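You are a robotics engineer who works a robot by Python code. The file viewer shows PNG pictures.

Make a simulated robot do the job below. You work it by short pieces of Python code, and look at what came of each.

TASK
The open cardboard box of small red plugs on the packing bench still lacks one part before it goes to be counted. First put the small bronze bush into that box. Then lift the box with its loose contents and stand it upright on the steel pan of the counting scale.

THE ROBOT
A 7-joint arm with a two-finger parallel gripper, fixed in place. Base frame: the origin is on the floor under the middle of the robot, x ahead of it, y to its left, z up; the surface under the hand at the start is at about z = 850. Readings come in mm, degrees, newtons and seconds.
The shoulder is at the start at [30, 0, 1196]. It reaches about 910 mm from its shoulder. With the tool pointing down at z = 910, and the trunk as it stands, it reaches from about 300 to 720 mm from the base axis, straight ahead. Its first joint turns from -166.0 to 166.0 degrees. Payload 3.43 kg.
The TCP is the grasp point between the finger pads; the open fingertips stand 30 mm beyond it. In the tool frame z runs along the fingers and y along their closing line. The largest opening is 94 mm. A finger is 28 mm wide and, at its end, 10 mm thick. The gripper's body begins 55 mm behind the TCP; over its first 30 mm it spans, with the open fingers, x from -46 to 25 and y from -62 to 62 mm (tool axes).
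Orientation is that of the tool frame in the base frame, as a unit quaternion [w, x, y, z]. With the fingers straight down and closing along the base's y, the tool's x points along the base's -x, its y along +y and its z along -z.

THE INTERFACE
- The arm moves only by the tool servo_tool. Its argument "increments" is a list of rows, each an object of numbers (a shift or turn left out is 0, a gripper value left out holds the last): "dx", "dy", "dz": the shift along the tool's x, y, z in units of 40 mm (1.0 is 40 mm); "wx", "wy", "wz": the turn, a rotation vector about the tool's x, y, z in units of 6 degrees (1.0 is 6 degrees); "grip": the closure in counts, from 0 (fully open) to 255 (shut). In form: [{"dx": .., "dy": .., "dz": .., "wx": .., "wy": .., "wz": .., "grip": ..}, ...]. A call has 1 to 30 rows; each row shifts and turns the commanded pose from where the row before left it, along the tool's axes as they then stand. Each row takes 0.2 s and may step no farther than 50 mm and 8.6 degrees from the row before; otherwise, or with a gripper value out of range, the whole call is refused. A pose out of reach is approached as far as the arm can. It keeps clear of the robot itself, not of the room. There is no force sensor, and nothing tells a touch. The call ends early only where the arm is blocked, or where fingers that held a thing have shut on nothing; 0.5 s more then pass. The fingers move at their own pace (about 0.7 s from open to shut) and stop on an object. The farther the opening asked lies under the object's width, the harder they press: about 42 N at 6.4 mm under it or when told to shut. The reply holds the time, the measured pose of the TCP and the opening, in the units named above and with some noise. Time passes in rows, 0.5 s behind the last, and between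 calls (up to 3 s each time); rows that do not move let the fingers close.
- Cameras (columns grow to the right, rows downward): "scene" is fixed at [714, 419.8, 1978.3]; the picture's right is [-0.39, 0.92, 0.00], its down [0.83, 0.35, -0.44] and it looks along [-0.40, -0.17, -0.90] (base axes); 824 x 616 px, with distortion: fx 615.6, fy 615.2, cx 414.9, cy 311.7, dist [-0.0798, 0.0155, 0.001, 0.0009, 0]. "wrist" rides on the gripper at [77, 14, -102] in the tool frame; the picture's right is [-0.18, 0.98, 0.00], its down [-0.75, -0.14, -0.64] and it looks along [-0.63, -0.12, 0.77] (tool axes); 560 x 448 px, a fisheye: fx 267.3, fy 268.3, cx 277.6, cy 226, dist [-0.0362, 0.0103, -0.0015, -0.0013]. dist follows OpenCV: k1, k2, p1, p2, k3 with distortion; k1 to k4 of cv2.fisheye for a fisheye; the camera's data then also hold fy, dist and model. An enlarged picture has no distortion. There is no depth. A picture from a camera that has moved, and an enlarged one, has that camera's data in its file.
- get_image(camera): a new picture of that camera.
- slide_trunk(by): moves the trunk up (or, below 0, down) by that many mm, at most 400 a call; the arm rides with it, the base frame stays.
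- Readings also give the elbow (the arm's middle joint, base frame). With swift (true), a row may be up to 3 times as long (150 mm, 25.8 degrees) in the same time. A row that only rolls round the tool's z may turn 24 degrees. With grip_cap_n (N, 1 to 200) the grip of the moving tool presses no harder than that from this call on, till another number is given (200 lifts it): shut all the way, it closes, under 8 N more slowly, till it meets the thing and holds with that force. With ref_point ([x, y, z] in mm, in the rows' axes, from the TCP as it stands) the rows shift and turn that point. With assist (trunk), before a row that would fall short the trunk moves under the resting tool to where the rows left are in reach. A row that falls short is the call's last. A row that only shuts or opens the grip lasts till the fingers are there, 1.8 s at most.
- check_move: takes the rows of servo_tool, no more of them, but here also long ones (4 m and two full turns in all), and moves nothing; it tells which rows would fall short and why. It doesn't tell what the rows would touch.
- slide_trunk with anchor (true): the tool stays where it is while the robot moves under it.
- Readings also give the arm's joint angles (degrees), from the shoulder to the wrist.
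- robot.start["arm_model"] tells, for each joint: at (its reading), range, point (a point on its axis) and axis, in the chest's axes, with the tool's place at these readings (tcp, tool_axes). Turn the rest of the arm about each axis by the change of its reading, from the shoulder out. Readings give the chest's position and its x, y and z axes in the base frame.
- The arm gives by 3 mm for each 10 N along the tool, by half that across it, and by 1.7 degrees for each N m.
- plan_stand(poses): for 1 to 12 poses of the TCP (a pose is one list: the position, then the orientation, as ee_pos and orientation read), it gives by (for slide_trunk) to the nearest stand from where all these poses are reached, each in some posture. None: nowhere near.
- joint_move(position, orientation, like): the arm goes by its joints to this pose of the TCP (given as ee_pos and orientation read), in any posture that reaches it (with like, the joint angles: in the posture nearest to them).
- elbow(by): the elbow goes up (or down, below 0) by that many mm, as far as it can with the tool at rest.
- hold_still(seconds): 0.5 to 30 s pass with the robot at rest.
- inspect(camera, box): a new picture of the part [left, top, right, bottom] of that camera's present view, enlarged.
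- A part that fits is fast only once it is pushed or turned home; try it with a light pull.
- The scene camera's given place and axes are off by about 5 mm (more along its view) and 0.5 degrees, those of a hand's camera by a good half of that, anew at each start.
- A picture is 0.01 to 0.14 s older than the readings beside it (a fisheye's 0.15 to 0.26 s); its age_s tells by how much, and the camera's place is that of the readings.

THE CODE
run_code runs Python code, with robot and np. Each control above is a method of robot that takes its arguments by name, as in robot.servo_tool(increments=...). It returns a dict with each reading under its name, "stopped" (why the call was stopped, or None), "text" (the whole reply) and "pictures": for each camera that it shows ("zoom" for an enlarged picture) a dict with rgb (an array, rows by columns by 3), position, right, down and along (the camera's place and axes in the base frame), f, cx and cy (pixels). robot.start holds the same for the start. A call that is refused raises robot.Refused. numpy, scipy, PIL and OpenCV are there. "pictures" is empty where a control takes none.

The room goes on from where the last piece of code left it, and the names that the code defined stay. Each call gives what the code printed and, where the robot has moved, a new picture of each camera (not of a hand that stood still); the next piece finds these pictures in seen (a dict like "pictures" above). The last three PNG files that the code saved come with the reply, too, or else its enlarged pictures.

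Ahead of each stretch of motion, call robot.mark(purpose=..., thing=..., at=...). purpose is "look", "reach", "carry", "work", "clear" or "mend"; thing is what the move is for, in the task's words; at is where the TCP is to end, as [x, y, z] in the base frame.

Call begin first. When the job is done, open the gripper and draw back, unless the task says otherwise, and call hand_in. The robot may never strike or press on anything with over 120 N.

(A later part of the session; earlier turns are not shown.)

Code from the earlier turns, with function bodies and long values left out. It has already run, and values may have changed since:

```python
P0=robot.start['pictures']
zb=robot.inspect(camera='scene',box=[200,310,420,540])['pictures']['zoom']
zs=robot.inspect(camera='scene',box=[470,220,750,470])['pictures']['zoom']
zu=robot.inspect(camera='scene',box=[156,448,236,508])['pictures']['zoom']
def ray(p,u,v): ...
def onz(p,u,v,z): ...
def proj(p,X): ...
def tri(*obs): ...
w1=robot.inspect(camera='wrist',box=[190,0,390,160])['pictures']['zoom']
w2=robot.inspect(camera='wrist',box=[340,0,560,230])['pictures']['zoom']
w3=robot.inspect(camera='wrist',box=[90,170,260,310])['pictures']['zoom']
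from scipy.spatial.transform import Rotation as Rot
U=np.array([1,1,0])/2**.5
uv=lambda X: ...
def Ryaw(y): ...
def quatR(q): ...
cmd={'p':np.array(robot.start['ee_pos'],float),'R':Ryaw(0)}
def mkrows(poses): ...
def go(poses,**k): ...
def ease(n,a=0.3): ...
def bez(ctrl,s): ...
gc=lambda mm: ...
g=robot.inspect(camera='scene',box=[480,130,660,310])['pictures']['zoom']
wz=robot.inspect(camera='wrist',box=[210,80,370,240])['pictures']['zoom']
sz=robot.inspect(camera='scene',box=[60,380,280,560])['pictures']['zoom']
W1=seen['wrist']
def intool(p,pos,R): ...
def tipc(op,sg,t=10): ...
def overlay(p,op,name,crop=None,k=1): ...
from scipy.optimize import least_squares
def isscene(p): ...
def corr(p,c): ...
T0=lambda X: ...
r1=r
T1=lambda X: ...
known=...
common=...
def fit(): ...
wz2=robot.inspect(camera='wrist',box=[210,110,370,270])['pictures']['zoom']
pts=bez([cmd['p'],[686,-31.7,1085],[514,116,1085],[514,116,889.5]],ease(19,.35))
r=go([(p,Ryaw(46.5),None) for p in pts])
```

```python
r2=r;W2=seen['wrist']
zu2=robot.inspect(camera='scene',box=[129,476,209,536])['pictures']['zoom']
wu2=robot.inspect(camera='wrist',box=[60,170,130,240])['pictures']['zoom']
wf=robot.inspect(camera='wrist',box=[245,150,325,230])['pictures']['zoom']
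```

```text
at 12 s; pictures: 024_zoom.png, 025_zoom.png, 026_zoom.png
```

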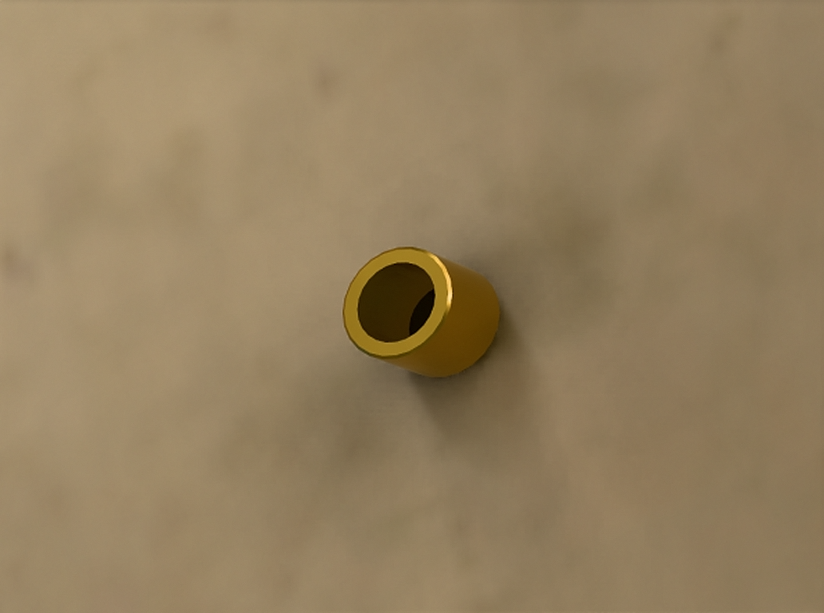

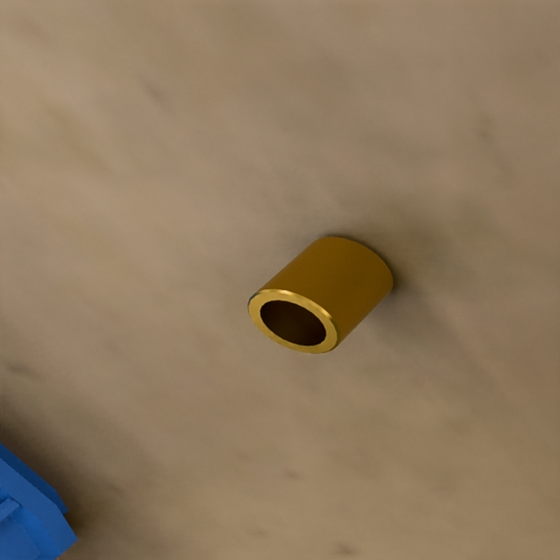

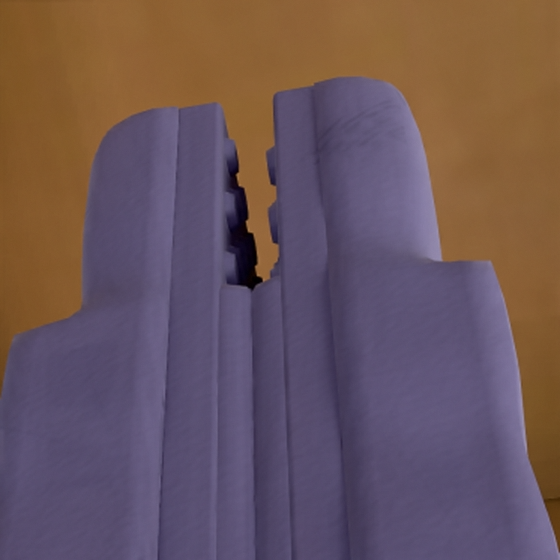

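```python
common['bush2']=[(zu2,397,302),(wu2,293,322)]
common['p1']=[(zb,308,259),(W2,233,67)]
common['p2']=[(zb,352,214),(W2,275,36)]
common['p3']=[(zb,439,207),(W2,349,50)]
common['plug'].append((W2,367,168))
common['spot']=[(zu,787,359),(W2,169,184)]
cc=fit()
C=lambda p:corr(p,cc)
print('held bush top',onz(C(wz2),257,335,873),'dia',np.linalg.norm(onz(C(zu2),343,310,873)-onz(C(zu2),452,294,873)))
B2=tri(*[(C(p),u,v) for p,u,v in common['bush2']])[0];print(B2,uv(B2))
print('crate',uv(onz(C(P0['scene']),62,430,930)),uv(onz(C(P0['scene']),85,583,930)),uv(onz(C(P0['scene']),103,578,850)))
q=[0,-0.3947,0.9188,0]
print(robot.plan_stand(poses=[[B2[0],B2[1],881]+q,[B2[0],B2[1],980]+q,[514,116,889]+q])['text'])
pts=bez([cmd['p'],[560,80,1070],[B2[0],B2[1],1070],[B2[0],B2[1],925]],ease(14,.35))
rows,_,_=mkrows([(p,Ryaw(46.5),None) for p in pts])
print(robot.check_move(increments=rows+[{'dz':0.5},{'dz':0.6}])['text'])
```

```text
cost 16.62997169245009 [-3.93, 3.33, -5.79, -0.19, -0.12, 0.18, -5.37, 0.19, 2.09, 0.02, 0.04, -0.2]
bushtop [685.9 -31.2 872. ]
bushbot [685.9 -31.2 848.3]
panFL [184.6 402.  942. ]
panBR [153.  791.  938.6]
blue [109.5 393.6 915.4]
boxA [361.1  87.2 950.7]
boxB [494.5 -38.9 949.4]
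boxC [536.7 270.4 950.2]
f1 [342.6 108.1 869.8]
f2 [515.7 288.2 868.4]
plug [520.1 193.1 856.4]
bush2 [748.7 -50.3 868.9]
p1 [516.2  30.1 860.3]
p2 [473.8  43.2 859.9]
p3 [444.4  99.  858.9]
spot [666.4  32.6 847. ]
held bush top [687.1 -31.6 873. ] dia 19.394894270993444
[748.7 -50.3 868.9] [ 493.9 -564.9  868.9]
crate [ 310.5 -696.6  930. ] [ 581.1 -702.7  930. ] [ 567.3 -707.8  850. ]
by: None
would fall short: row 11, 12, 15 (row 11: the arm is stretched; short by 20.0 mm and 0.0 degrees; no clear posture reaches the last pose from here; it does with the tool turned by [1.0, -30.0, 0.0] degrees about the base axes; with assist the robot looks for a place from which the rows are in reach)
at 12 s; pictures: scene, wrist
```

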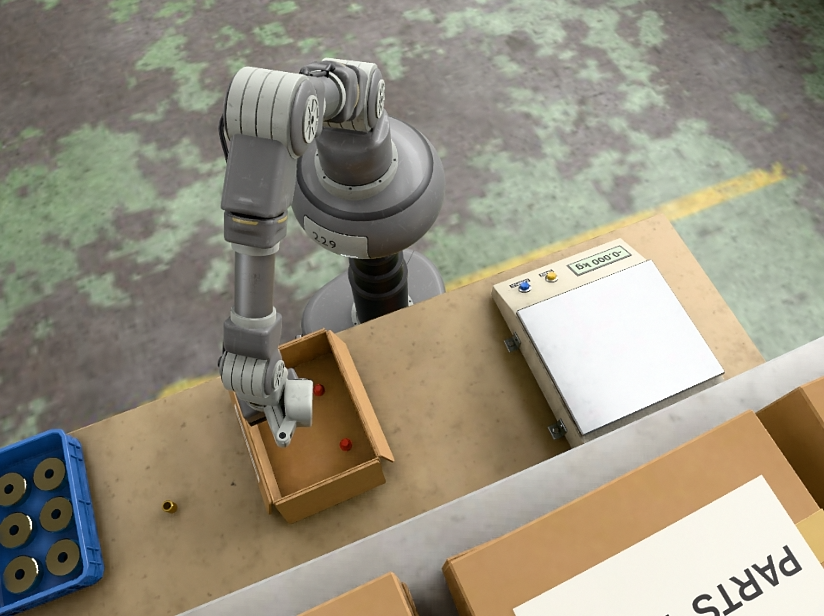

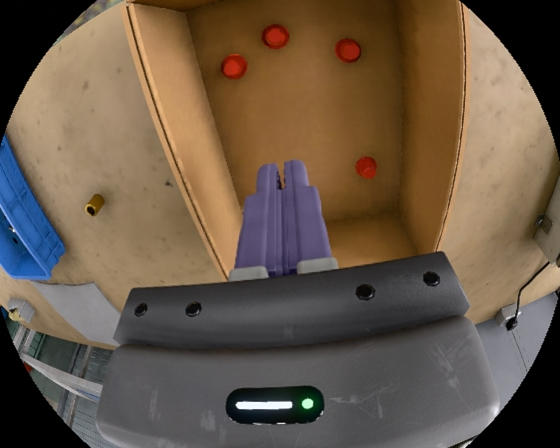

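```python
def Ryt(y,t): return Rot.from_euler('z',y,degrees=True)*Rot.from_euler('y',-t,degrees=True)*Rot.from_quat([0,1,0,0])
Rg=Ryt(-4,10); zt=Rg.apply([0,0,1]);print(zt*100)
G=np.array([747.5,-49.5,863.])-zt*20
pre=G-zt*48
print(G,pre,'low corner',G+Rg.apply([14,0,30]))
s=ease(15,.35)
pts=bez([cmd['p'],[565,78,1055],pre-zt*125,pre],s)
path=[(p,Ryt(46.5-50.5*min(1,x/.9),10*min(1,x/.75)),gc(50*min(1,x/.4))) for p,x in zip(pts,s)]
path[0]=(path[0][0],path[0][1],gc(14));path[1]=(path[1][0],path[1][1],gc(22));path[2]=(path[2][0],path[2][1],gc(30));path[3]=(path[3][0],path[3][1],gc(38));path[4]=(path[4][0],path[4][1],gc(44));path[5]=(path[5][0],path[5][1],gc(50))
print([round(p[2]) for p in path]);print(np.array([uv(p) for p in pts]))
rows,_,_=mkrows(path+[(G-zt*20,Rg,None),(G+zt*3,Rg,None)])
print(robot.check_move(increments=rows)['text'])
```

```text
[ 17.3  -1.2 -98.5]
[744.  -49.3 882.7] [735.7 -48.7 930. ] low corner [735.5 -48.7 850.7]
[217, 195, 174, 152, 136, 119, 119, 119, 119, 119, 119, 119, 119, 119, 119]
[[ 449.2 -313.5  996.4]
 [ 450.3 -321.1 1005.5]
 [ 452.2 -336.  1016.4]
 [ 454.7 -357.8 1025.6]
 [ 457.7 -383.7 1031.3]
 [ 460.8 -411.  1033.1]
 [ 464.  -438.2 1031. ]
 [ 467.4 -464.9 1025.3]
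 [ 471.  -490.3 1015.4]
 [ 474.7 -513.5 1001.1]
 [ 478.4 -532.4  982.7]
 [ 481.5 -545.   962.8]
 [ 483.9 -551.5  945.5]
 [ 485.3 -554.   934. ]
 [ 485.8 -554.7  930. ]]
every row is in reach
at 12 s; pictures: scene, wrist
```

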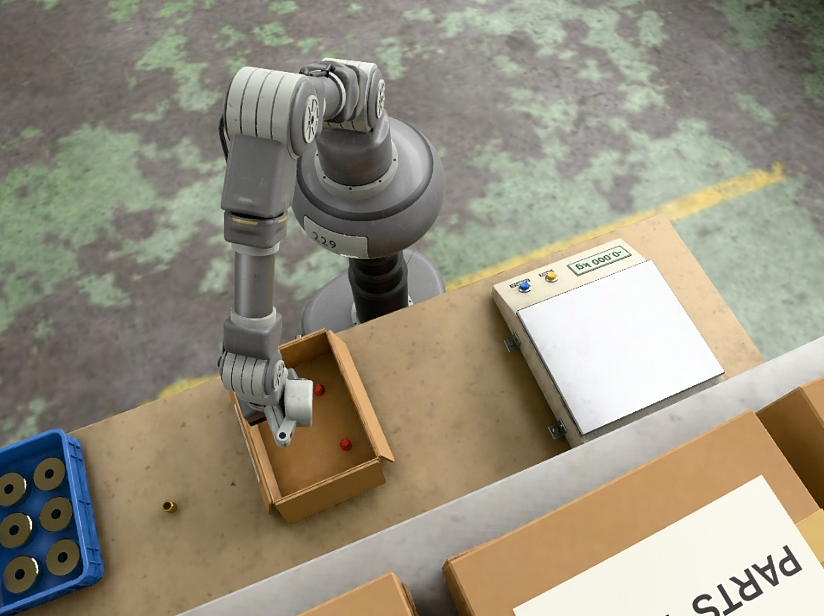

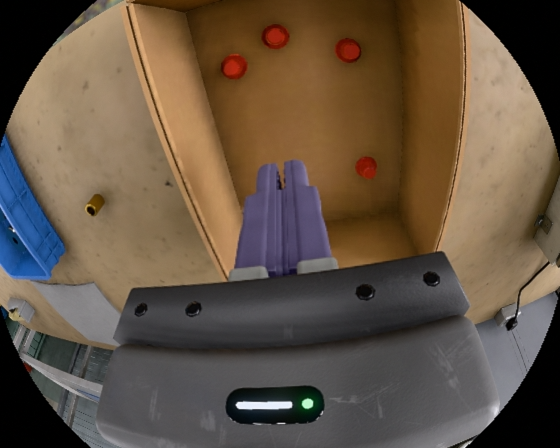

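```python
robot.mark(purpose='mend',thing='small bronze bush',at=[round(float(x),1) for x in G])
r=go(path);r3=r
wz4=robot.inspect(camera='wrist',box=[210,90,370,250])['pictures']['zoom']
```

```text
clock: 15.8
ee_pos: [735.7, -48.7, 930.1]
orientation: [0.087, 0.036, 0.996, -0.002]
opening: 50.3
joint angles: [-0.2, 74.1, -11.3, 45.3, 13.6, 51.7, -5.5]
elbow: [391.1, -4.6, 1260.6]
joints allow a turn about the tool's z of: [190.0, -180.0]
trunk travel left (down, up): [-206.0, 384.0]
chest position: [0.8, 0.2, 1196.4]
chest axes: [[1.0, 0.0, -0.0004], [0.0, 1.0, 0.0], [0.0004, 0.0, 1.0]]
cmd [735.7 -48.7 930. ] rot err [ 0.1  0.  -0.1]
at 16 s; pictures: scene, wrist, 033_zoom.png
```

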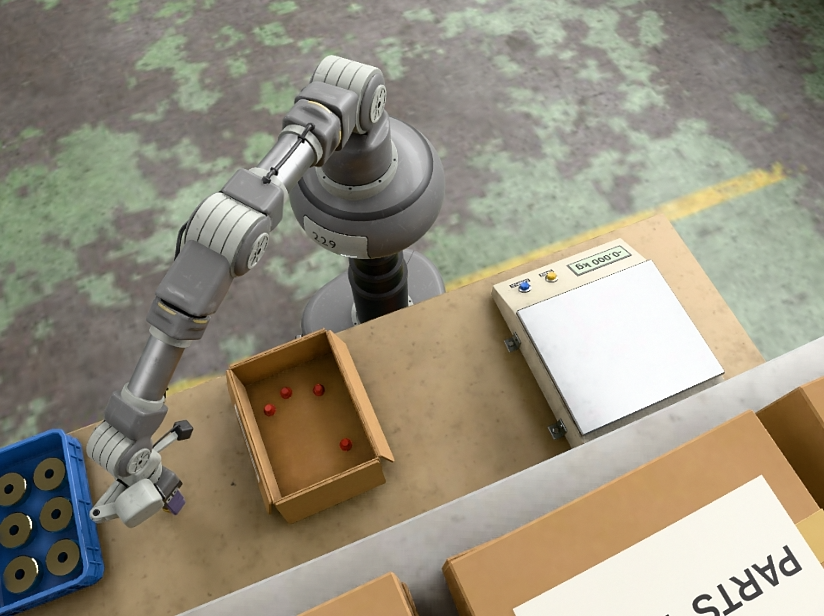

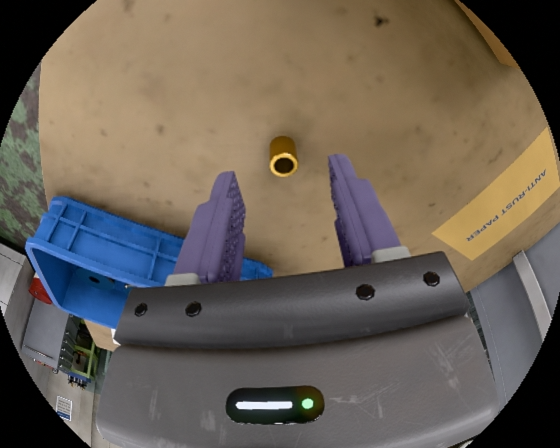

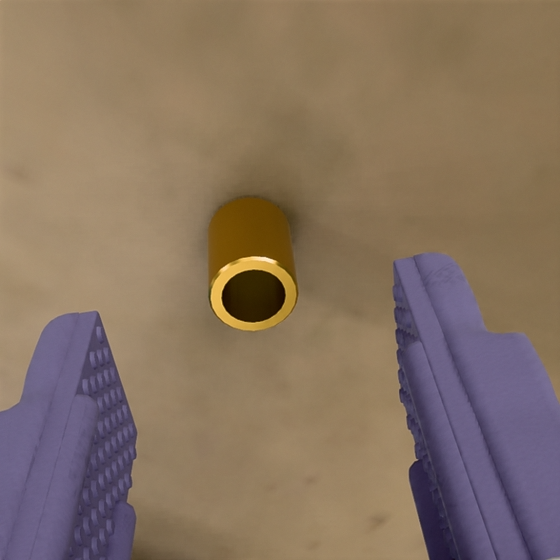

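```python
W3=seen['wrist']
common['bush2'].append((wz4,253,293))
common['spot']+= [(W3,380,21)]
common['bushtop'].append((wz2,257,333))
cc=fit()
for h in (870,873,876): print(onz(C(wz4),253,293,h),np.linalg.norm(onz(C(wz4),209,296,h)-onz(C(wz4),298,291,h)),np.linalg.norm(onz(C(wz),161,279,h)-onz(C(wz),239,275,h)))
for h in (846,848,850): print('near bottom edge',onz(C(wz4),248,196,h))
print('near top edge',onz(C(wz4),252,256,873))
```

```text
cost 19.582389934175456 [-3.33, 3.9, -6.65, -0.15, -0.17, 0.17, -5.19, 0.17, 1.45, 0.02, -0.01, -0.29]
bushtop [686.2 -31.6 872.6]
bushbot [685.9 -31.5 848.3]
panFL [184.2 401.7 941.8]
panBR [152.4 791.2 937.9]
blue [109.  393.2 915. ]
boxA [361.2  86.8 951.2]
boxB [494.7 -39.3 950.2]
boxC [536.8 270.2 950.4]
f1 [342.6 107.6 870.3]
f2 [515.8 287.9 868.5]
plug [519.9 192.8 856.5]
bush2 [749.5 -50.9 869.7]
p1 [516.2  29.6 860. ]
p2 [473.7  42.7 859.7]
p3 [444.2  98.6 859. ]
spot [667.4  31.7 845.9]
[750.5 -51.5 870. ] 19.54061012218964 19.964673785729456
[748.3 -51.1 873. ] 19.139954647168615 19.65764936166041
[746.1 -50.7 876. ] 18.739299172147593 19.350624937591295
near bottom edge [741.5 -49.4 846. ]
near bottom edge [740.3 -49.2 848. ]
near bottom edge [739.2 -49.  850. ]
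near top edge [739.2 -49.2 873. ]
at 16 s; pictures: none, as the robot has not moved
```

```python
G=np.array([746.3,-51.1,880.7])
robot.mark(purpose='mend',thing='small bronze bush',at=G.tolist())
pts=bez([cmd['p'],G-zt*25,G],ease(6,.4))
r=go([(p,Rg,None) for p in pts]+[(G,Rg,None),(G,Rg,255)],grip_cap_n=200)
h0=robot.inspect(camera='wrist',box=[240,140,330,230])['pictures']['zoom']
```

```text
clock: 18.2
ee_pos: [747.5, -52.2, 881.5]
orientation: [0.087, 0.035, 0.996, -0.003]
opening: 17.2
joint angles: [1.0, 83.9, -11.3, 32.8, 13.3, 54.2, -4.1]
elbow: [393.4, -17.2, 1197.8]
joints allow a turn about the tool's z of: [180.0, -180.0]
trunk travel left (down, up): [-206.0, 384.0]
chest position: [0.4, 0.1, 1196.4]
chest axes: [[1.0, -0.0001, 0.0], [0.0001, 1.0, 0.0001], [0.0, -0.0001, 1.0]]
cmd [746.3 -51.1 880.7] rot err [ 0.  0. -0.]
at 18 s; pictures: scene, wrist, 036_zoom.png
```

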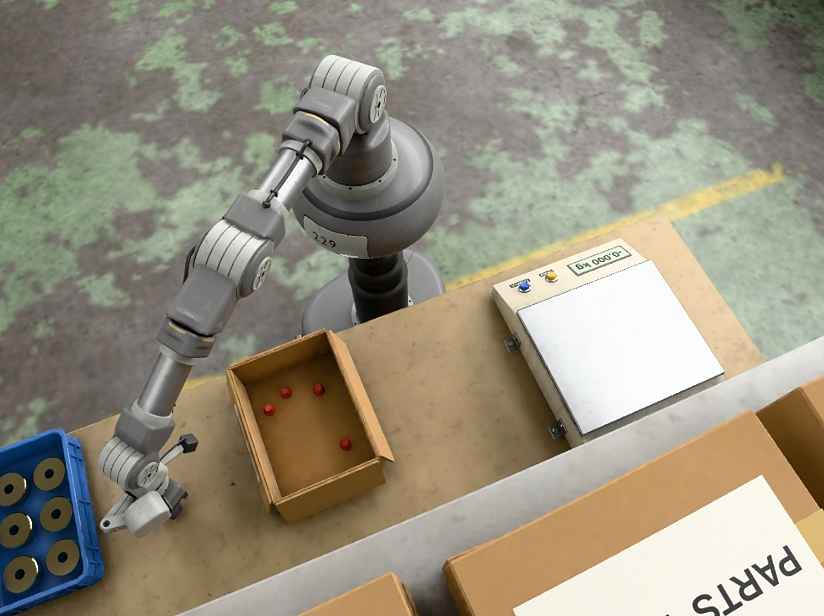

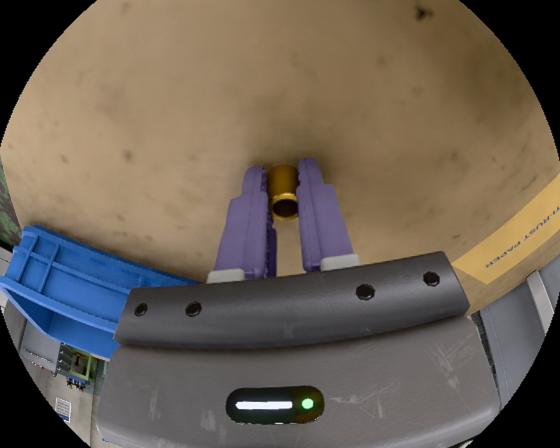

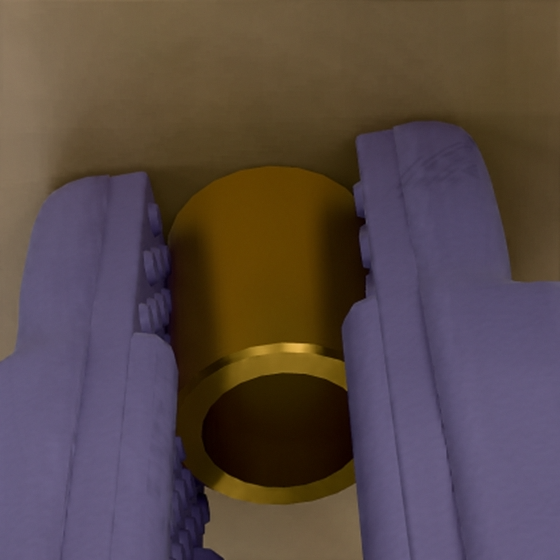

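```python
robot.mark(purpose='carry',thing='small bronze bush',at=[522,120,887])
pts=bez([G,G+[-9,2,35]],ease(4,.45))
r=go([(p,Rg,None) for p in pts])
h1=robot.inspect(camera='wrist',box=[240,140,330,230])['pictures']['zoom']
```

```text
clock: 19.6
ee_pos: [738.3, -48.2, 916.4]
orientation: [0.087, 0.035, 0.996, -0.003]
opening: 17.2
joint angles: [0.0, 76.1, -11.0, 43.3, 13.2, 51.4, -5.2]
elbow: [392.3, -7.6, 1248.9]
joints allow a turn about the tool's z of: [190.0, -180.0]
trunk travel left (down, up): [-206.0, 384.0]
chest position: [0.8, 0.1, 1196.4]
chest axes: [[1.0, 0.0, -0.0004], [0.0, 1.0, 0.0001], [0.0004, -0.0001, 1.0]]
cmd [737.3 -49.1 915.7] rot err [ 0.  0. -0.]
at 20 s; pictures: scene, wrist, 039_zoom.png
```

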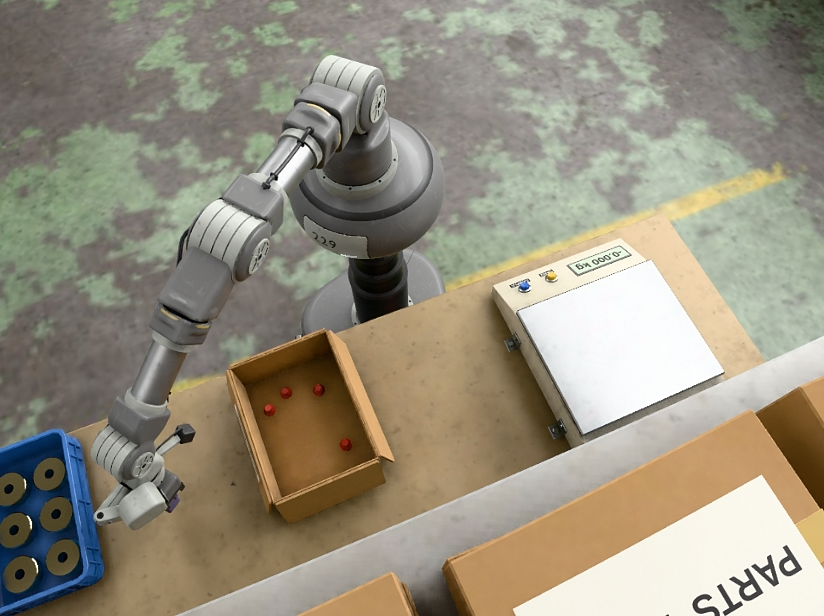

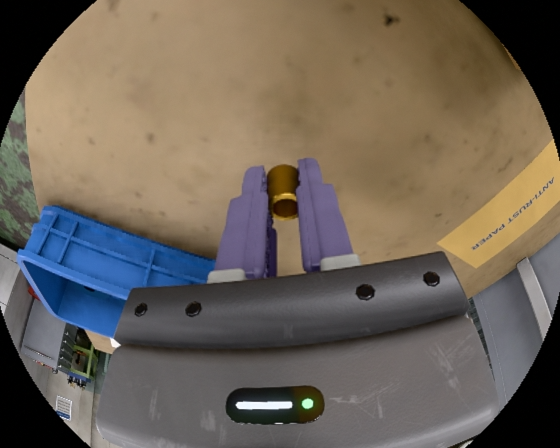

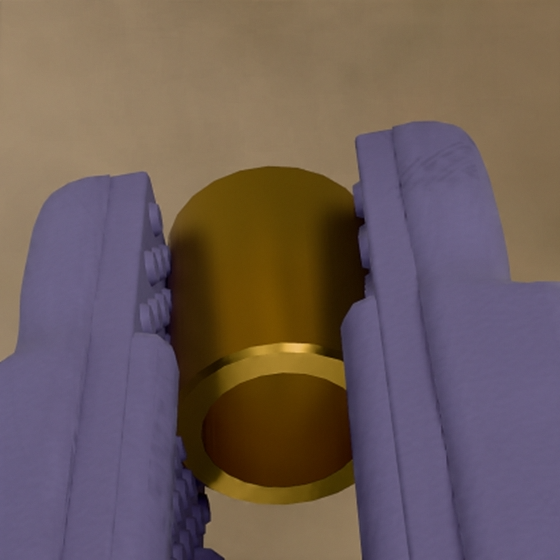

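```python
D=np.array([521,121,885.5])
robot.mark(purpose='carry',thing='small bronze bush',at=D.tolist())
s=ease(20,.35)
pts=bez([cmd['p'],[700,-35,1065],[521,121,1095],D],s)
path=[(p,Ryt(-4+50.5*min(1,x/.75),10),None) for p,x in zip(pts,s)]
ck=robot.check_move(increments=mkrows(path)[0])['text'];print(ck)
if 'every row' in ck:
    r=go(path)
    h2=robot.inspect(camera='wrist',box=[240,140,330,230])['pictures']['zoom']
```

```text
every row is in reach
clock: 23.9
ee_pos: [521.2, 120.4, 885.6]
orientation: [0.083, -0.392, 0.916, 0.036]
opening: 17.2
joint angles: [-6.9, 53.2, 5.7, 104.7, 6.7, 14.1, -42.7]
elbow: [342.7, 40.9, 1381.4]
joints allow a turn about the tool's z of: [270.0, -190.0]
trunk travel left (down, up): [-206.0, 384.0]
chest position: [0.6, 0.2, 1195.9]
chest axes: [[1.0, 0.0, -0.0002], [0.0, 1.0, 0.0001], [0.0002, -0.0001, 1.0]]
cmd [521.  121.  885.5] rot err [ 0.3 -0.2 -0.2]
at 24 s; pictures: scene, wrist, 043_zoom.png
```

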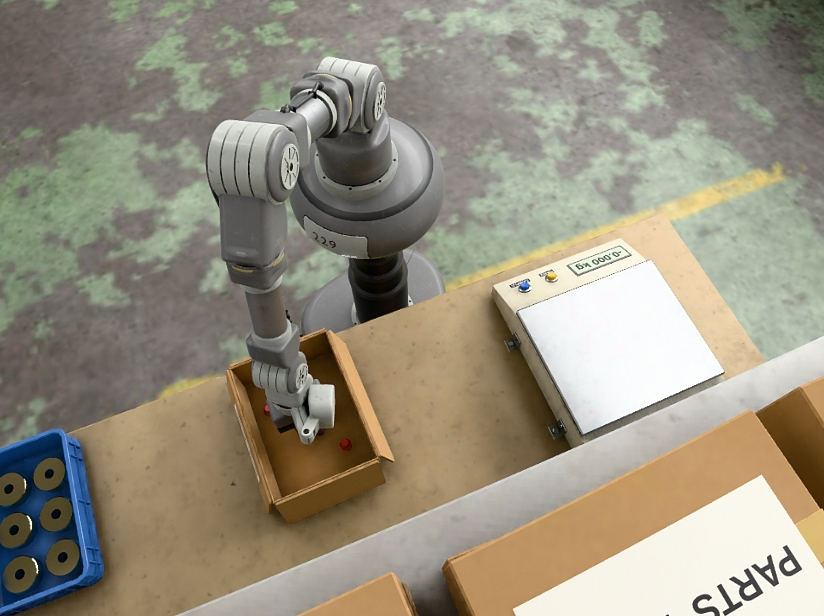

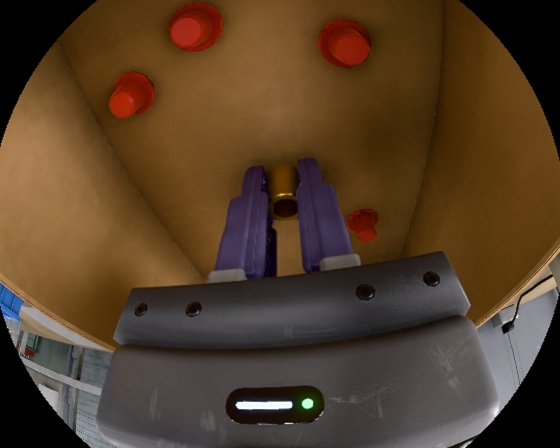

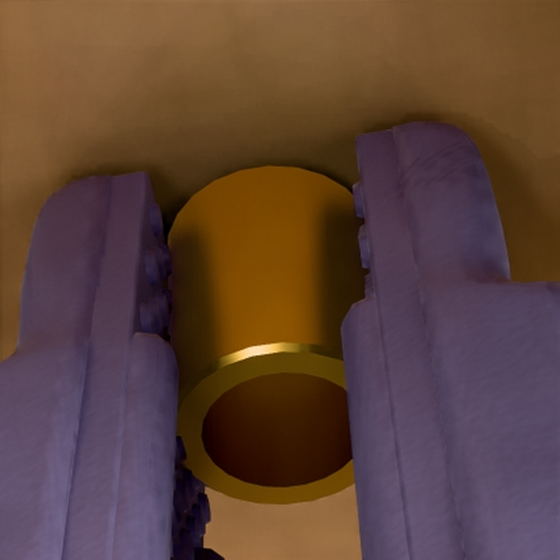

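```python
Rb=Ryt(46.5,10)
n=Ryaw(46.3).apply([0,1,0]); M=np.array([449,178.5,0])+n*6
robot.mark(purpose='clear',thing='small bronze bush',at=[round(M[0],1),round(M[1],1),1012])
s=ease(11,.4)
pts=bez([D,[515,115,1010],[490,140,1045],[M[0],M[1],1012]],s)
path=[(D,Rb,gc(50))]+[(p,Ryt(46.3,10*(1-min(1,x/.85))),None) for p,x in zip(pts,s)]
print(np.array([[ (p-M)@n,p[2]] for p in pts]))
r=go(path)
k1=robot.inspect(camera='wrist',box=[190,40,390,260])['pictures']['zoom']
k2=robot.inspect(camera='scene',box=[200,310,420,540])['pictures']['zoom']
```

```text
[[ -97.8  890.2]
 [ -97.5  903.6]
 [ -96.4  924. ]
 [ -93.6  948.7]
 [ -88.2  974.5]
 [ -78.2  999. ]
 [ -60.4 1018.1]
 [ -36.5 1023.6]
 [ -16.5 1019.4]
 [  -4.2 1014.1]
 [   0.  1012. ]]
clock: 27.1
ee_pos: [444.8, 184.2, 1011.5]
orientation: [0.001, -0.394, 0.919, -0.001]
opening: 50.4
joint angles: [-25.9, 34.2, -2.5, 112.2, 2.4, 33.6, -24.5]
elbow: [241.3, 99.3, 1478.4]
joints allow a turn about the tool's z of: [250.0, -200.0]
trunk travel left (down, up): [-206.0, 384.0]
chest position: [0.6, 0.3, 1195.9]
chest axes: [[1.0, 0.0, -0.0002], [0.0, 1.0, -0.0001], [0.0002, 0.0001, 1.0]]
cmd [ 444.7  182.6 1012. ] rot err [-0.1 -0.2  0.1]
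at 27 s; pictures: scene, wrist, 046_zoom.png, 047_zoom.png
```

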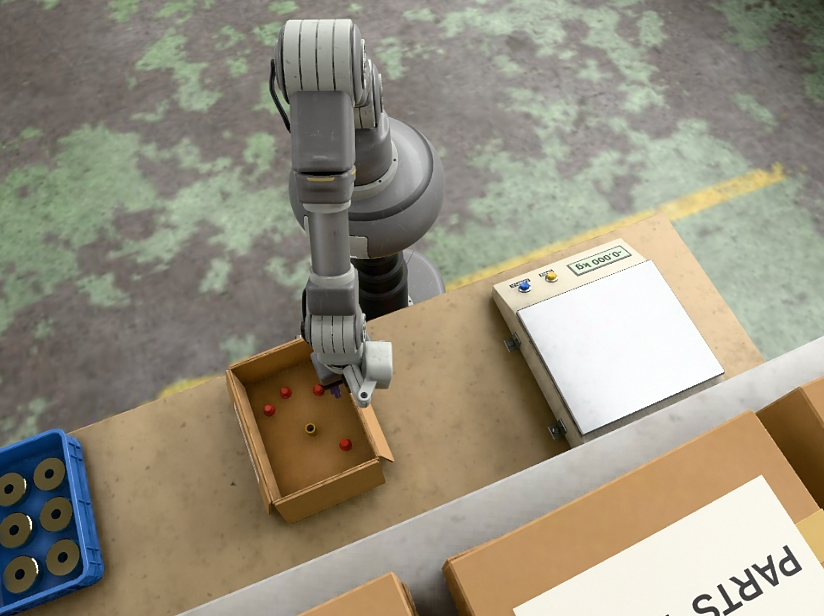

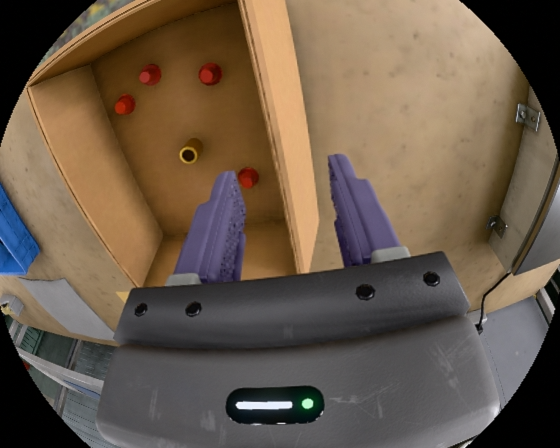

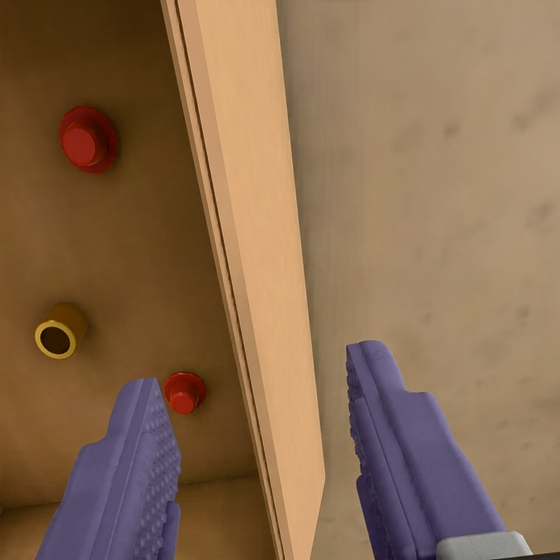

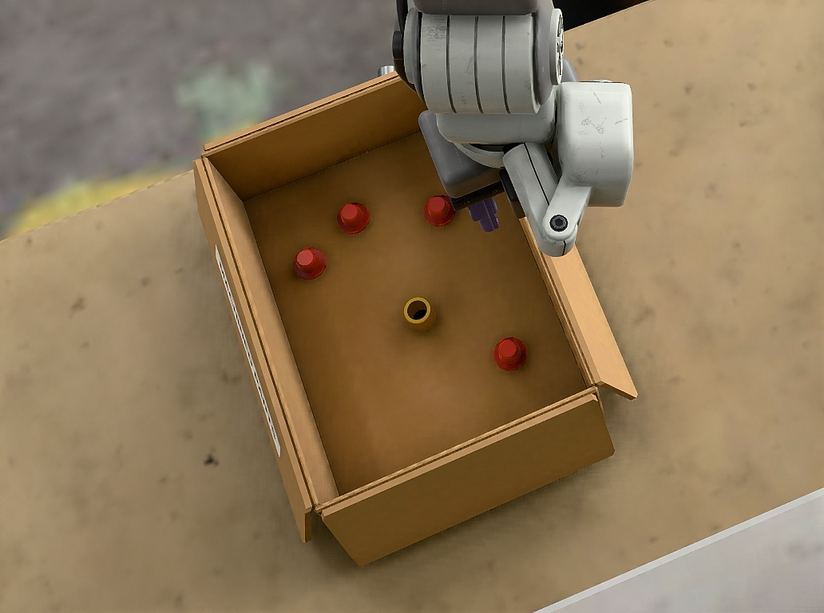

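```python
r4=r;W4=seen['wrist']
for q,h in [((161,0),950),((277,559),950),((196,0),950),((297,559),950),((277,0),869),((325,480),869)]:
    X=onz(C(k1),*q,h);print(q,X,round((X-M)@n,1))
pz=robot.inspect(camera='wrist',box=[470,190,560,290])['pictures']['zoom']
zs2=robot.inspect(camera='scene',box=[470,220,750,470])['pictures']['zoom']
zs3=robot.inspect(camera='scene',box=[535,395,625,460])['pictures']['zoom']
```

```text
(161, 0) [387.3 112.8 950. ] -6.8
(277, 559) [518.  249.9 950. ] -6.6
(196, 0) [382.6 119.2 950. ] 1.0
(297, 559) [512.6 257.2 950. ] 2.4
(277, 0) [366.3 134.4 869. ] 23.3
(325, 480) [514.2 288.  869. ] 22.5
at 27 s; pictures: 049_zoom.png, 050_zoom.png, 051_zoom.png
```

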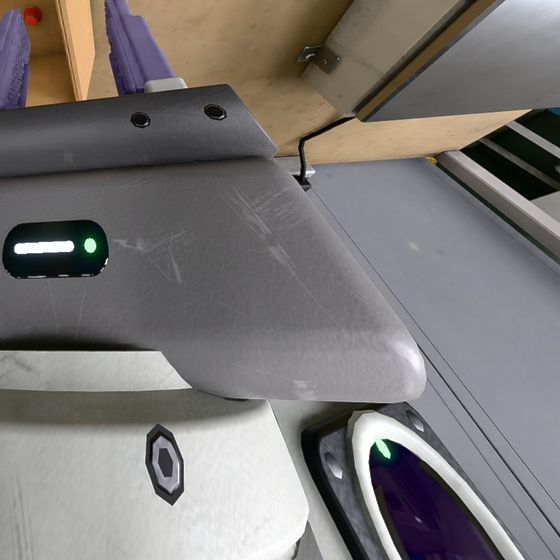

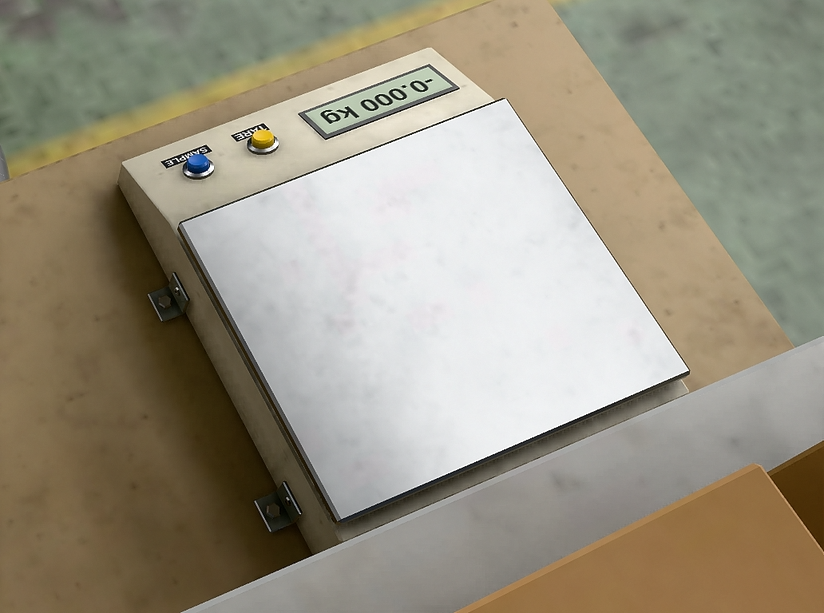

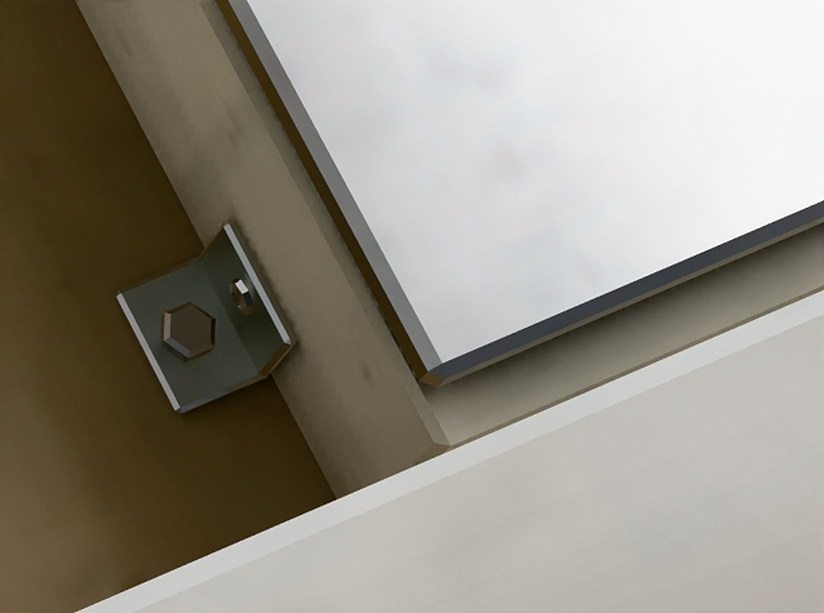

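```python
print('pan BL',tri((C(zs3),443,362),(C(pz),365,121)))
print('bolt',tri((C(zs3),190,329),(C(pz),311,54)))
for h in (940,945):
    pc=np.array([onz(C(zs2),*q,h) for q in [(183,225),(505,99),(688,371),(341,518)]]);print(pc,pc.mean(0))
    print([ (round(np.linalg.norm(pc[(i+1)%4]-pc[i]),1), round(np.degrees(np.arctan2(*(pc[(i+1)%4]-pc[i])[[1,0]])),1)) for i in range(4)])
bc=np.array([onz(C(zb),*q,950) for q in [(207,156),(459,55),(594,386),(318,508)]]);print(bc,bc.mean(0))
print('box centre in tool',Ryaw(46.3).inv().apply(bc.mean(0)-M))
```

```text
pan BL (array([360.4, 581.2, 938.8]), [1.6, 1.6])
bolt (array([343.5, 544.2, 851.9]), [2.0, 2.0])
[[183.3 401.6 940. ]
 [-27.  608.9 940. ]
 [153.9 789.7 940. ]
 [361.9 580.3 940. ]] [168.  595.1 940. ]
[(np.float64(295.3), np.float64(135.4)), (np.float64(255.7), np.float64(45.0)), (np.float64(295.1), np.float64(-45.2)), (np.float64(252.7), np.float64(-135.0))]
[[185.9 401.7 945. ]
 [-23.4 608.  945. ]
 [156.6 787.9 945. ]
 [363.6 579.6 945. ]] [170.7 594.3 945. ]
[(np.float64(293.9), np.float64(135.4)), (np.float64(254.5), np.float64(45.0)), (np.float64(293.7), np.float64(-45.2)), (np.float64(251.5), np.float64(-135.0))]
[[495.4 -38.4 950. ]
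 [361.5  87.3 950. ]
 [536.7 269.9 950. ]
 [671.3 142.7 950. ]] [516.2 115.4 950. ]
box centre in tool [  -0.8  -98.2 -950. ]
at 27 s; pictures: none, as the robot has not moved
```

```python
GB=M+n*1.5+[0,0,935]
robot.mark(purpose='reach',thing='cardboard box of red plugs',at=[round(float(x),1) for x in GB])
pts=bez([cmd['p'],GB],ease(6,.4))
r=go([(p,Ryaw(46.3),None) for p in pts]+[(GB,Ryaw(46.3),255)]);r5=r
k3=robot.inspect(camera='wrist',box=[210,110,370,290])['pictures']['zoom']
k4=robot.inspect(camera='scene',box=[200,310,420,540])['pictures']['zoom']
```

```text
clock: 30.4
ee_pos: [445.3, 182.6, 936.0]
orientation: [-0.001, -0.393, 0.919, 0.002]
opening: 18.9
joint angles: [-24.8, 44.1, -1.2, 111.6, 2.7, 24.5, -24.9]
elbow: [285.4, 117.2, 1430.2]
joints allow a turn about the tool's z of: [250.0, -200.0]
trunk travel left (down, up): [-206.0, 384.0]
chest position: [0.8, 0.3, 1195.9]
chest axes: [[1.0, 0.0, -0.0003], [0.0, 1.0, -0.0001], [0.0003, 0.0001, 1.0]]
cmd [443.6 183.7 935. ] rot err [0.2 0.2 0. ]
at 30 s; pictures: scene, wrist, 053_zoom.png, 054_zoom.png
```

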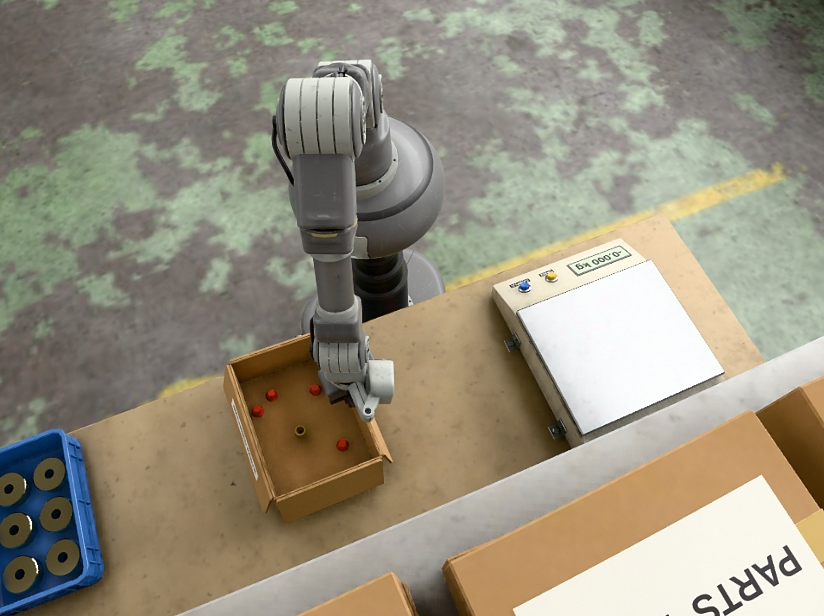

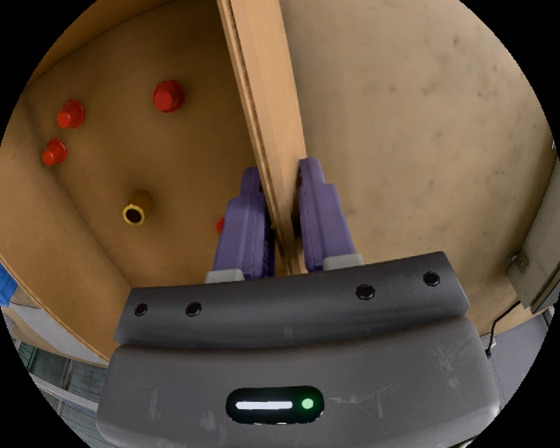

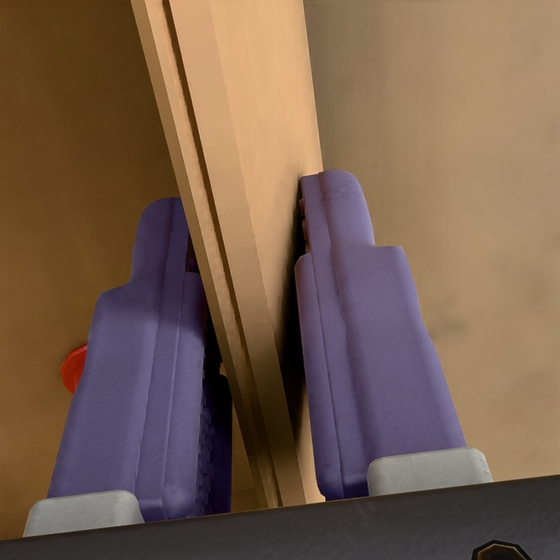

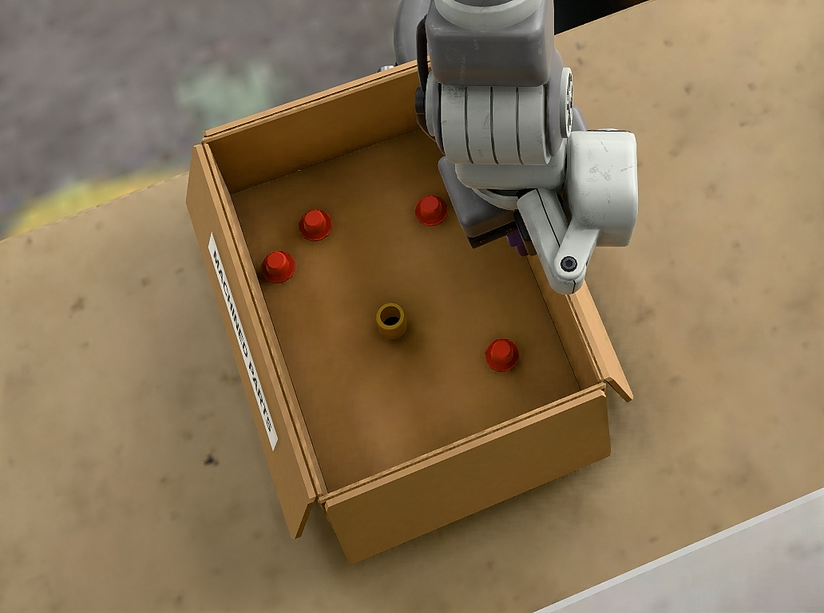

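```python
BC0=np.r_[bc.mean(0)[:2],848.5]
model={'B':bc[0],'A':bc[1],'C':bc[2],'D':bc[3],
 'fC':onz(C(zb),637,394,869),'gC':onz(C(zb),614,452,869),'gD':onz(C(zb),362,565,869),'hD':onz(C(zb),303,541,869),'fA':onz(C(zb),509,87,869),'flB':onz(C(zb),244,201,852.5),'flA':onz(C(zb),475,109,852.5)}
Rz0=Rot.from_euler('z',46.3,degrees=True)
model={k:Rz0.inv().apply(v-BC0) for k,v in model.items()}
print(model)
def boxpose(obs,x0):
    def res(x):
        R=Rot.from_euler('ZYX',x[3:],degrees=True)
        return np.concatenate([proj(C(p),x[:3]+R.apply(model[k]))-[u,v] for p,k,u,v in obs])
    o=least_squares(res,x0);print('centre',o.x[:3],'yaw pitch roll',o.x[3:],'res',o.fun);return o.x
bp=boxpose([(k4,'B',206,141),(k4,'C',602,381),(k4,'D',322,499),(k4,'fC',633,398),(k4,'gC',610,454),(k4,'gD',352,563),(k4,'hD',292,538),(k4,'flB',232,193)],np.r_[BC0,46.3,0,0])
```

```text
{'B': array([-125.5,  -91.2,  101.5]), 'A': array([-127.2,   92.4,  101.5]), 'C': array([125.9,  92. , 101.5]), 'D': array([126.9, -93.2, 101.5]), 'fC': array([124.4, 119.4,  20.5]), 'gC': array([154.2,  89.9,  20.5]), 'gD': array([154.8, -90. ,  20.5]), 'hD': array([ 124.7, -121. ,   20.5]), 'fA': array([-125.6,  120.2,   20.5]), 'flB': array([-126.3,  -90.5,    4. ]), 'flA': array([-126.3,   91.1,    4. ])}
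centre [520.3 112.9 862.7] yaw pitch roll [46.3 -0.1 -6.2] res [ 1.4  0.1  0.4  1.1 -1.2 -0.3  0.2 -1.4  0.1 -0.2  0.6  0.2 -0.5 -0.1
 -1.1  0.5]
at 30 s; pictures: none, as the robot has not moved
```

```python
def Ryr(y,ro): return Rot.from_euler('ZX',[y,ro],degrees=True)*Rot.from_quat([0,1,0,0])
robot.mark(purpose='carry',thing='cardboard box of red plugs',at=[98,525,1025])
s=ease(10,.45)
pts=bez([cmd['p'],cmd['p']+[0,0,90],cmd['p']+[-12,22,135]],s)
r=go([(p,Ryr(46.3,6*min(1,x/.6)),None) for p,x in zip(pts,s)]);r6=r
k5=robot.inspect(camera='wrist',box=[210,110,370,290])['pictures']['zoom']
k6=robot.inspect(camera='scene',box=[190,330,440,580])['pictures']['zoom']
```

```text
clock: 33.6
ee_pos: [431.1, 205.1, 1068.9]
orientation: [-0.018, -0.393, 0.918, 0.048]
opening: 18.9
joint angles: [-23.0, 28.2, 2.0, 109.9, 6.8, 44.1, -26.5]
elbow: [215.2, 79.5, 1498.7]
joints allow a turn about the tool's z of: [250.0, -200.0]
trunk travel left (down, up): [-206.0, 384.0]
chest position: [0.8, 0.4, 1195.9]
chest axes: [[1.0, 0.0, -0.0004], [0.0, 1.0, -0.0001], [0.0004, 0.0001, 1.0]]
cmd [ 431.6  205.7 1070. ] rot err [ 0.1 -0.3  0. ]
at 34 s; pictures: scene, wrist, 057_zoom.png, 058_zoom.png
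```

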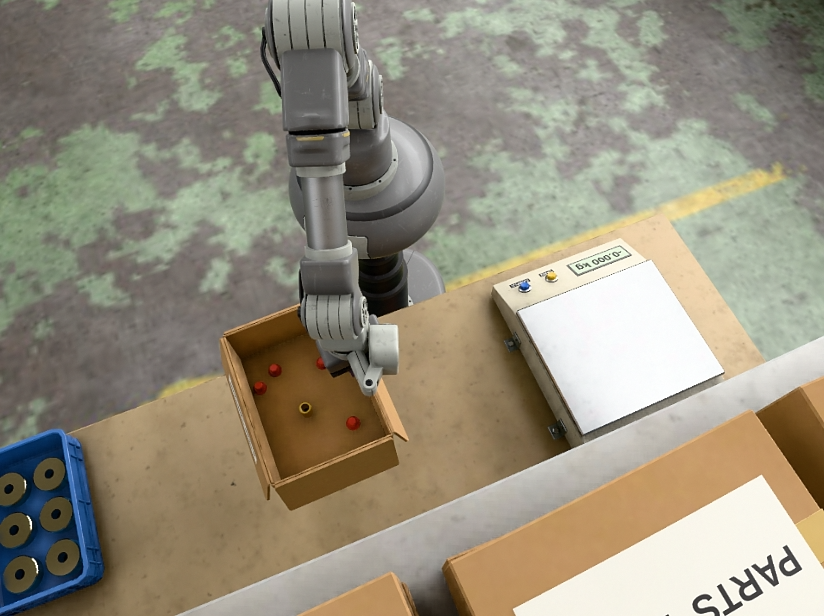

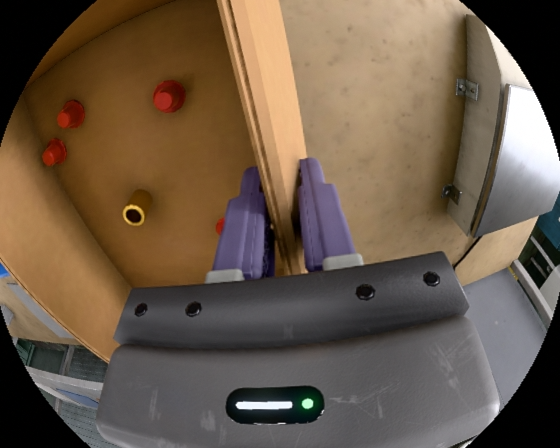

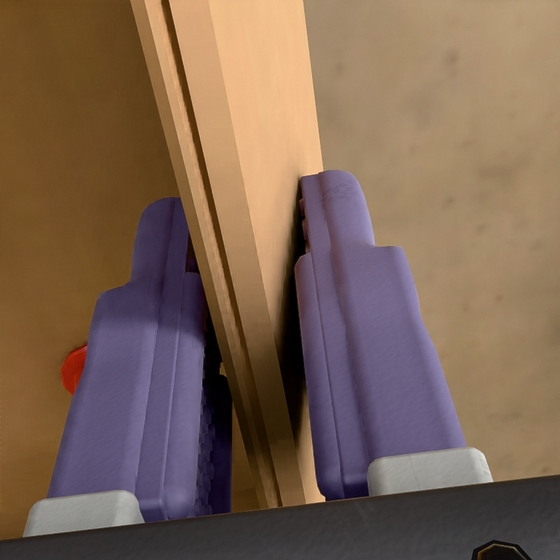

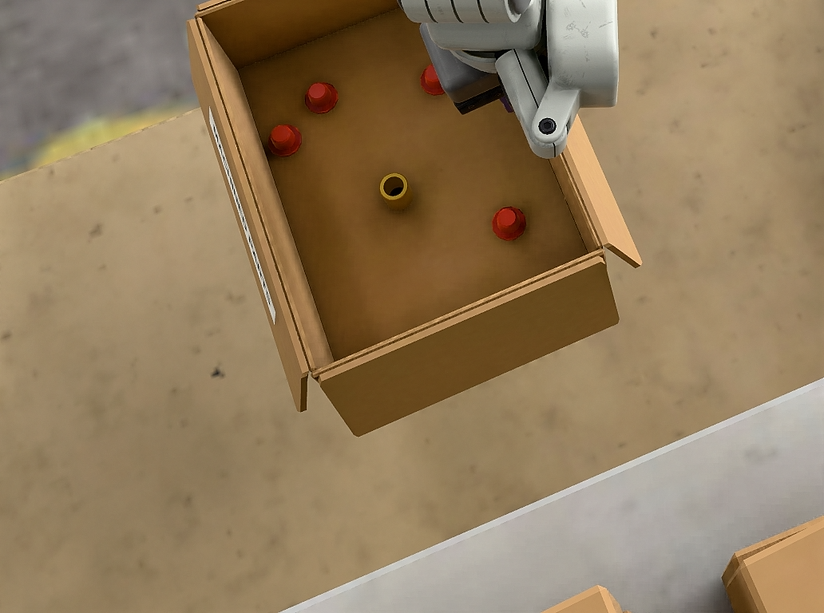

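```python
W5=seen['wrist']
bp2=boxpose([(k6,'B',199,16),(k6,'C',602,250),(k6,'D',314,374),(k6,'fC',641,264),(k6,'gC',619,322),(k6,'gD',356,435),(k6,'hD',299,411),(k6,'flB',238,68)],np.r_[BC0+[0,0,135],46.3,0,0])
pred=np.array(r6['ee_pos'])+quatR(r6['orientation']).apply(quatR(r5['orientation']).inv().apply(bp[:3]-r5['ee_pos']));print('pred',pred)
print('pan',tri((C(zs2),183,225),(C(W5),510,86)),tri((C(zs2),341,518),(C(W5),476,236)))
off=Rz0.inv().apply((pred+bp2[:3])/2-r6['ee_pos']);print('off',off)
c0=cmd['p']+Rz0.apply(off)
s=ease(26,.4)
cs=bez([c0,[450,270,1005],[250,530,1010],[168,595,1000],[168,595,962]],s)
path=[]
for c_,x in zip(cs,s):
    f=min(1,x/.92);y=46.3+(135.1-46.3)*(0.5*f+0.5*np.sin(f*np.pi/2))
    Rz=Rot.from_euler('z',y,degrees=True)
    path.append((c_-Rz.apply(off),Ryr(y,6),None))
    K=np.array([c_+Rz.apply([a*sa,b*sb,0]) for a,b in[(155,90),(125,121)] for sa in(1,-1) for sb in(1,-1)])
    print(path[-1][0],round(y),round(c_[2]),'umax',round((K@U).max()),'rmin',round(np.linalg.norm(K[:,:2],axis=1).min()))
print(robot.check_move(increments=mkrows(path+[(path[-1][0]-[0,0,25],path[-1][1],None)])[0])['text'])
```

```text
centre [502.3 139.5 986.7] yaw pitch roll [46.2  0.2 -0.6] res [ 1.3 -0.7 -0.9  0.2  0.1  0.1  0.3 -0.9 -0.9 -0.2  2.3  1.1 -1.8  0.3
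 -0.3 -0. ]
pred [500.9 141.  986. ]
pan (array([181. , 401.7, 934.3]), [0.6, 0.6]) (array([360.8, 580.7, 938.2]), [0.5, 0.5])
off [  1.8 -95.8 -82.6]
[ 430.1  207.2 1070.3] 47 988 umax 613 rmin 342
[ 425.7  211.8 1071.1] 48 989 umax 618 rmin 341
[ 418.3  219.1 1072.4] 51 990 umax 625 rmin 340
[ 408.   228.7 1073.9] 54 991 umax 635 rmin 339
[ 395.1  240.2 1075.6] 58 993 umax 645 rmin 337
[ 379.9  253.1 1077.3] 63 995 umax 655 rmin 336
[ 363.   267.1 1079. ] 69 996 umax 664 rmin 336
[ 345.1  281.8 1080.5] 75 998 umax 671 rmin 334
[ 326.7  297.1 1081.9] 81 999 umax 677 rmin 334
[ 308.3  312.7 1083. ] 87 1000 umax 680 rmin 336
[ 290.5  328.5 1083.9] 93 1001 umax 683 rmin 339
[ 273.2  344.5 1084.6] 98 1002 umax 686 rmin 345
[ 256.5  360.9 1085. ] 104 1002 umax 688 rmin 352
[ 240.   377.6 1085.2] 109 1003 umax 687 rmin 360
[ 223.8  394.9 1085. ] 114 1002 umax 685 rmin 370
[ 207.6  412.7 1084.4] 118 1002 umax 683 rmin 381
[ 191.5  430.8 1083.4] 123 1001 umax 679 rmin 393
[ 175.6  448.7 1081.9] 126 999 umax 675 rmin 405
[ 160.3  466.  1079.7] 129 997 umax 671 rmin 417
[ 145.8  481.9 1076.8] 132 994 umax 667 rmin 428
[ 132.6  496.  1072.9] 134 990 umax 663 rmin 439
[ 120.3  508.6 1067.8] 135 985 umax 662 rmin 446
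[ 109.9  518.6 1061.3] 135 979 umax 661 rmin 451
[ 103.7  524.2 1053.5] 135 971 umax 661 rmin 454
[ 101.8  525.8 1046.9] 135 964 umax 661 rmin 454
[ 101.7  525.9 1044.6] 135 962 umax 661 rmin 455
every row is in reach
at 34 s; pictures: scene, wrist
```

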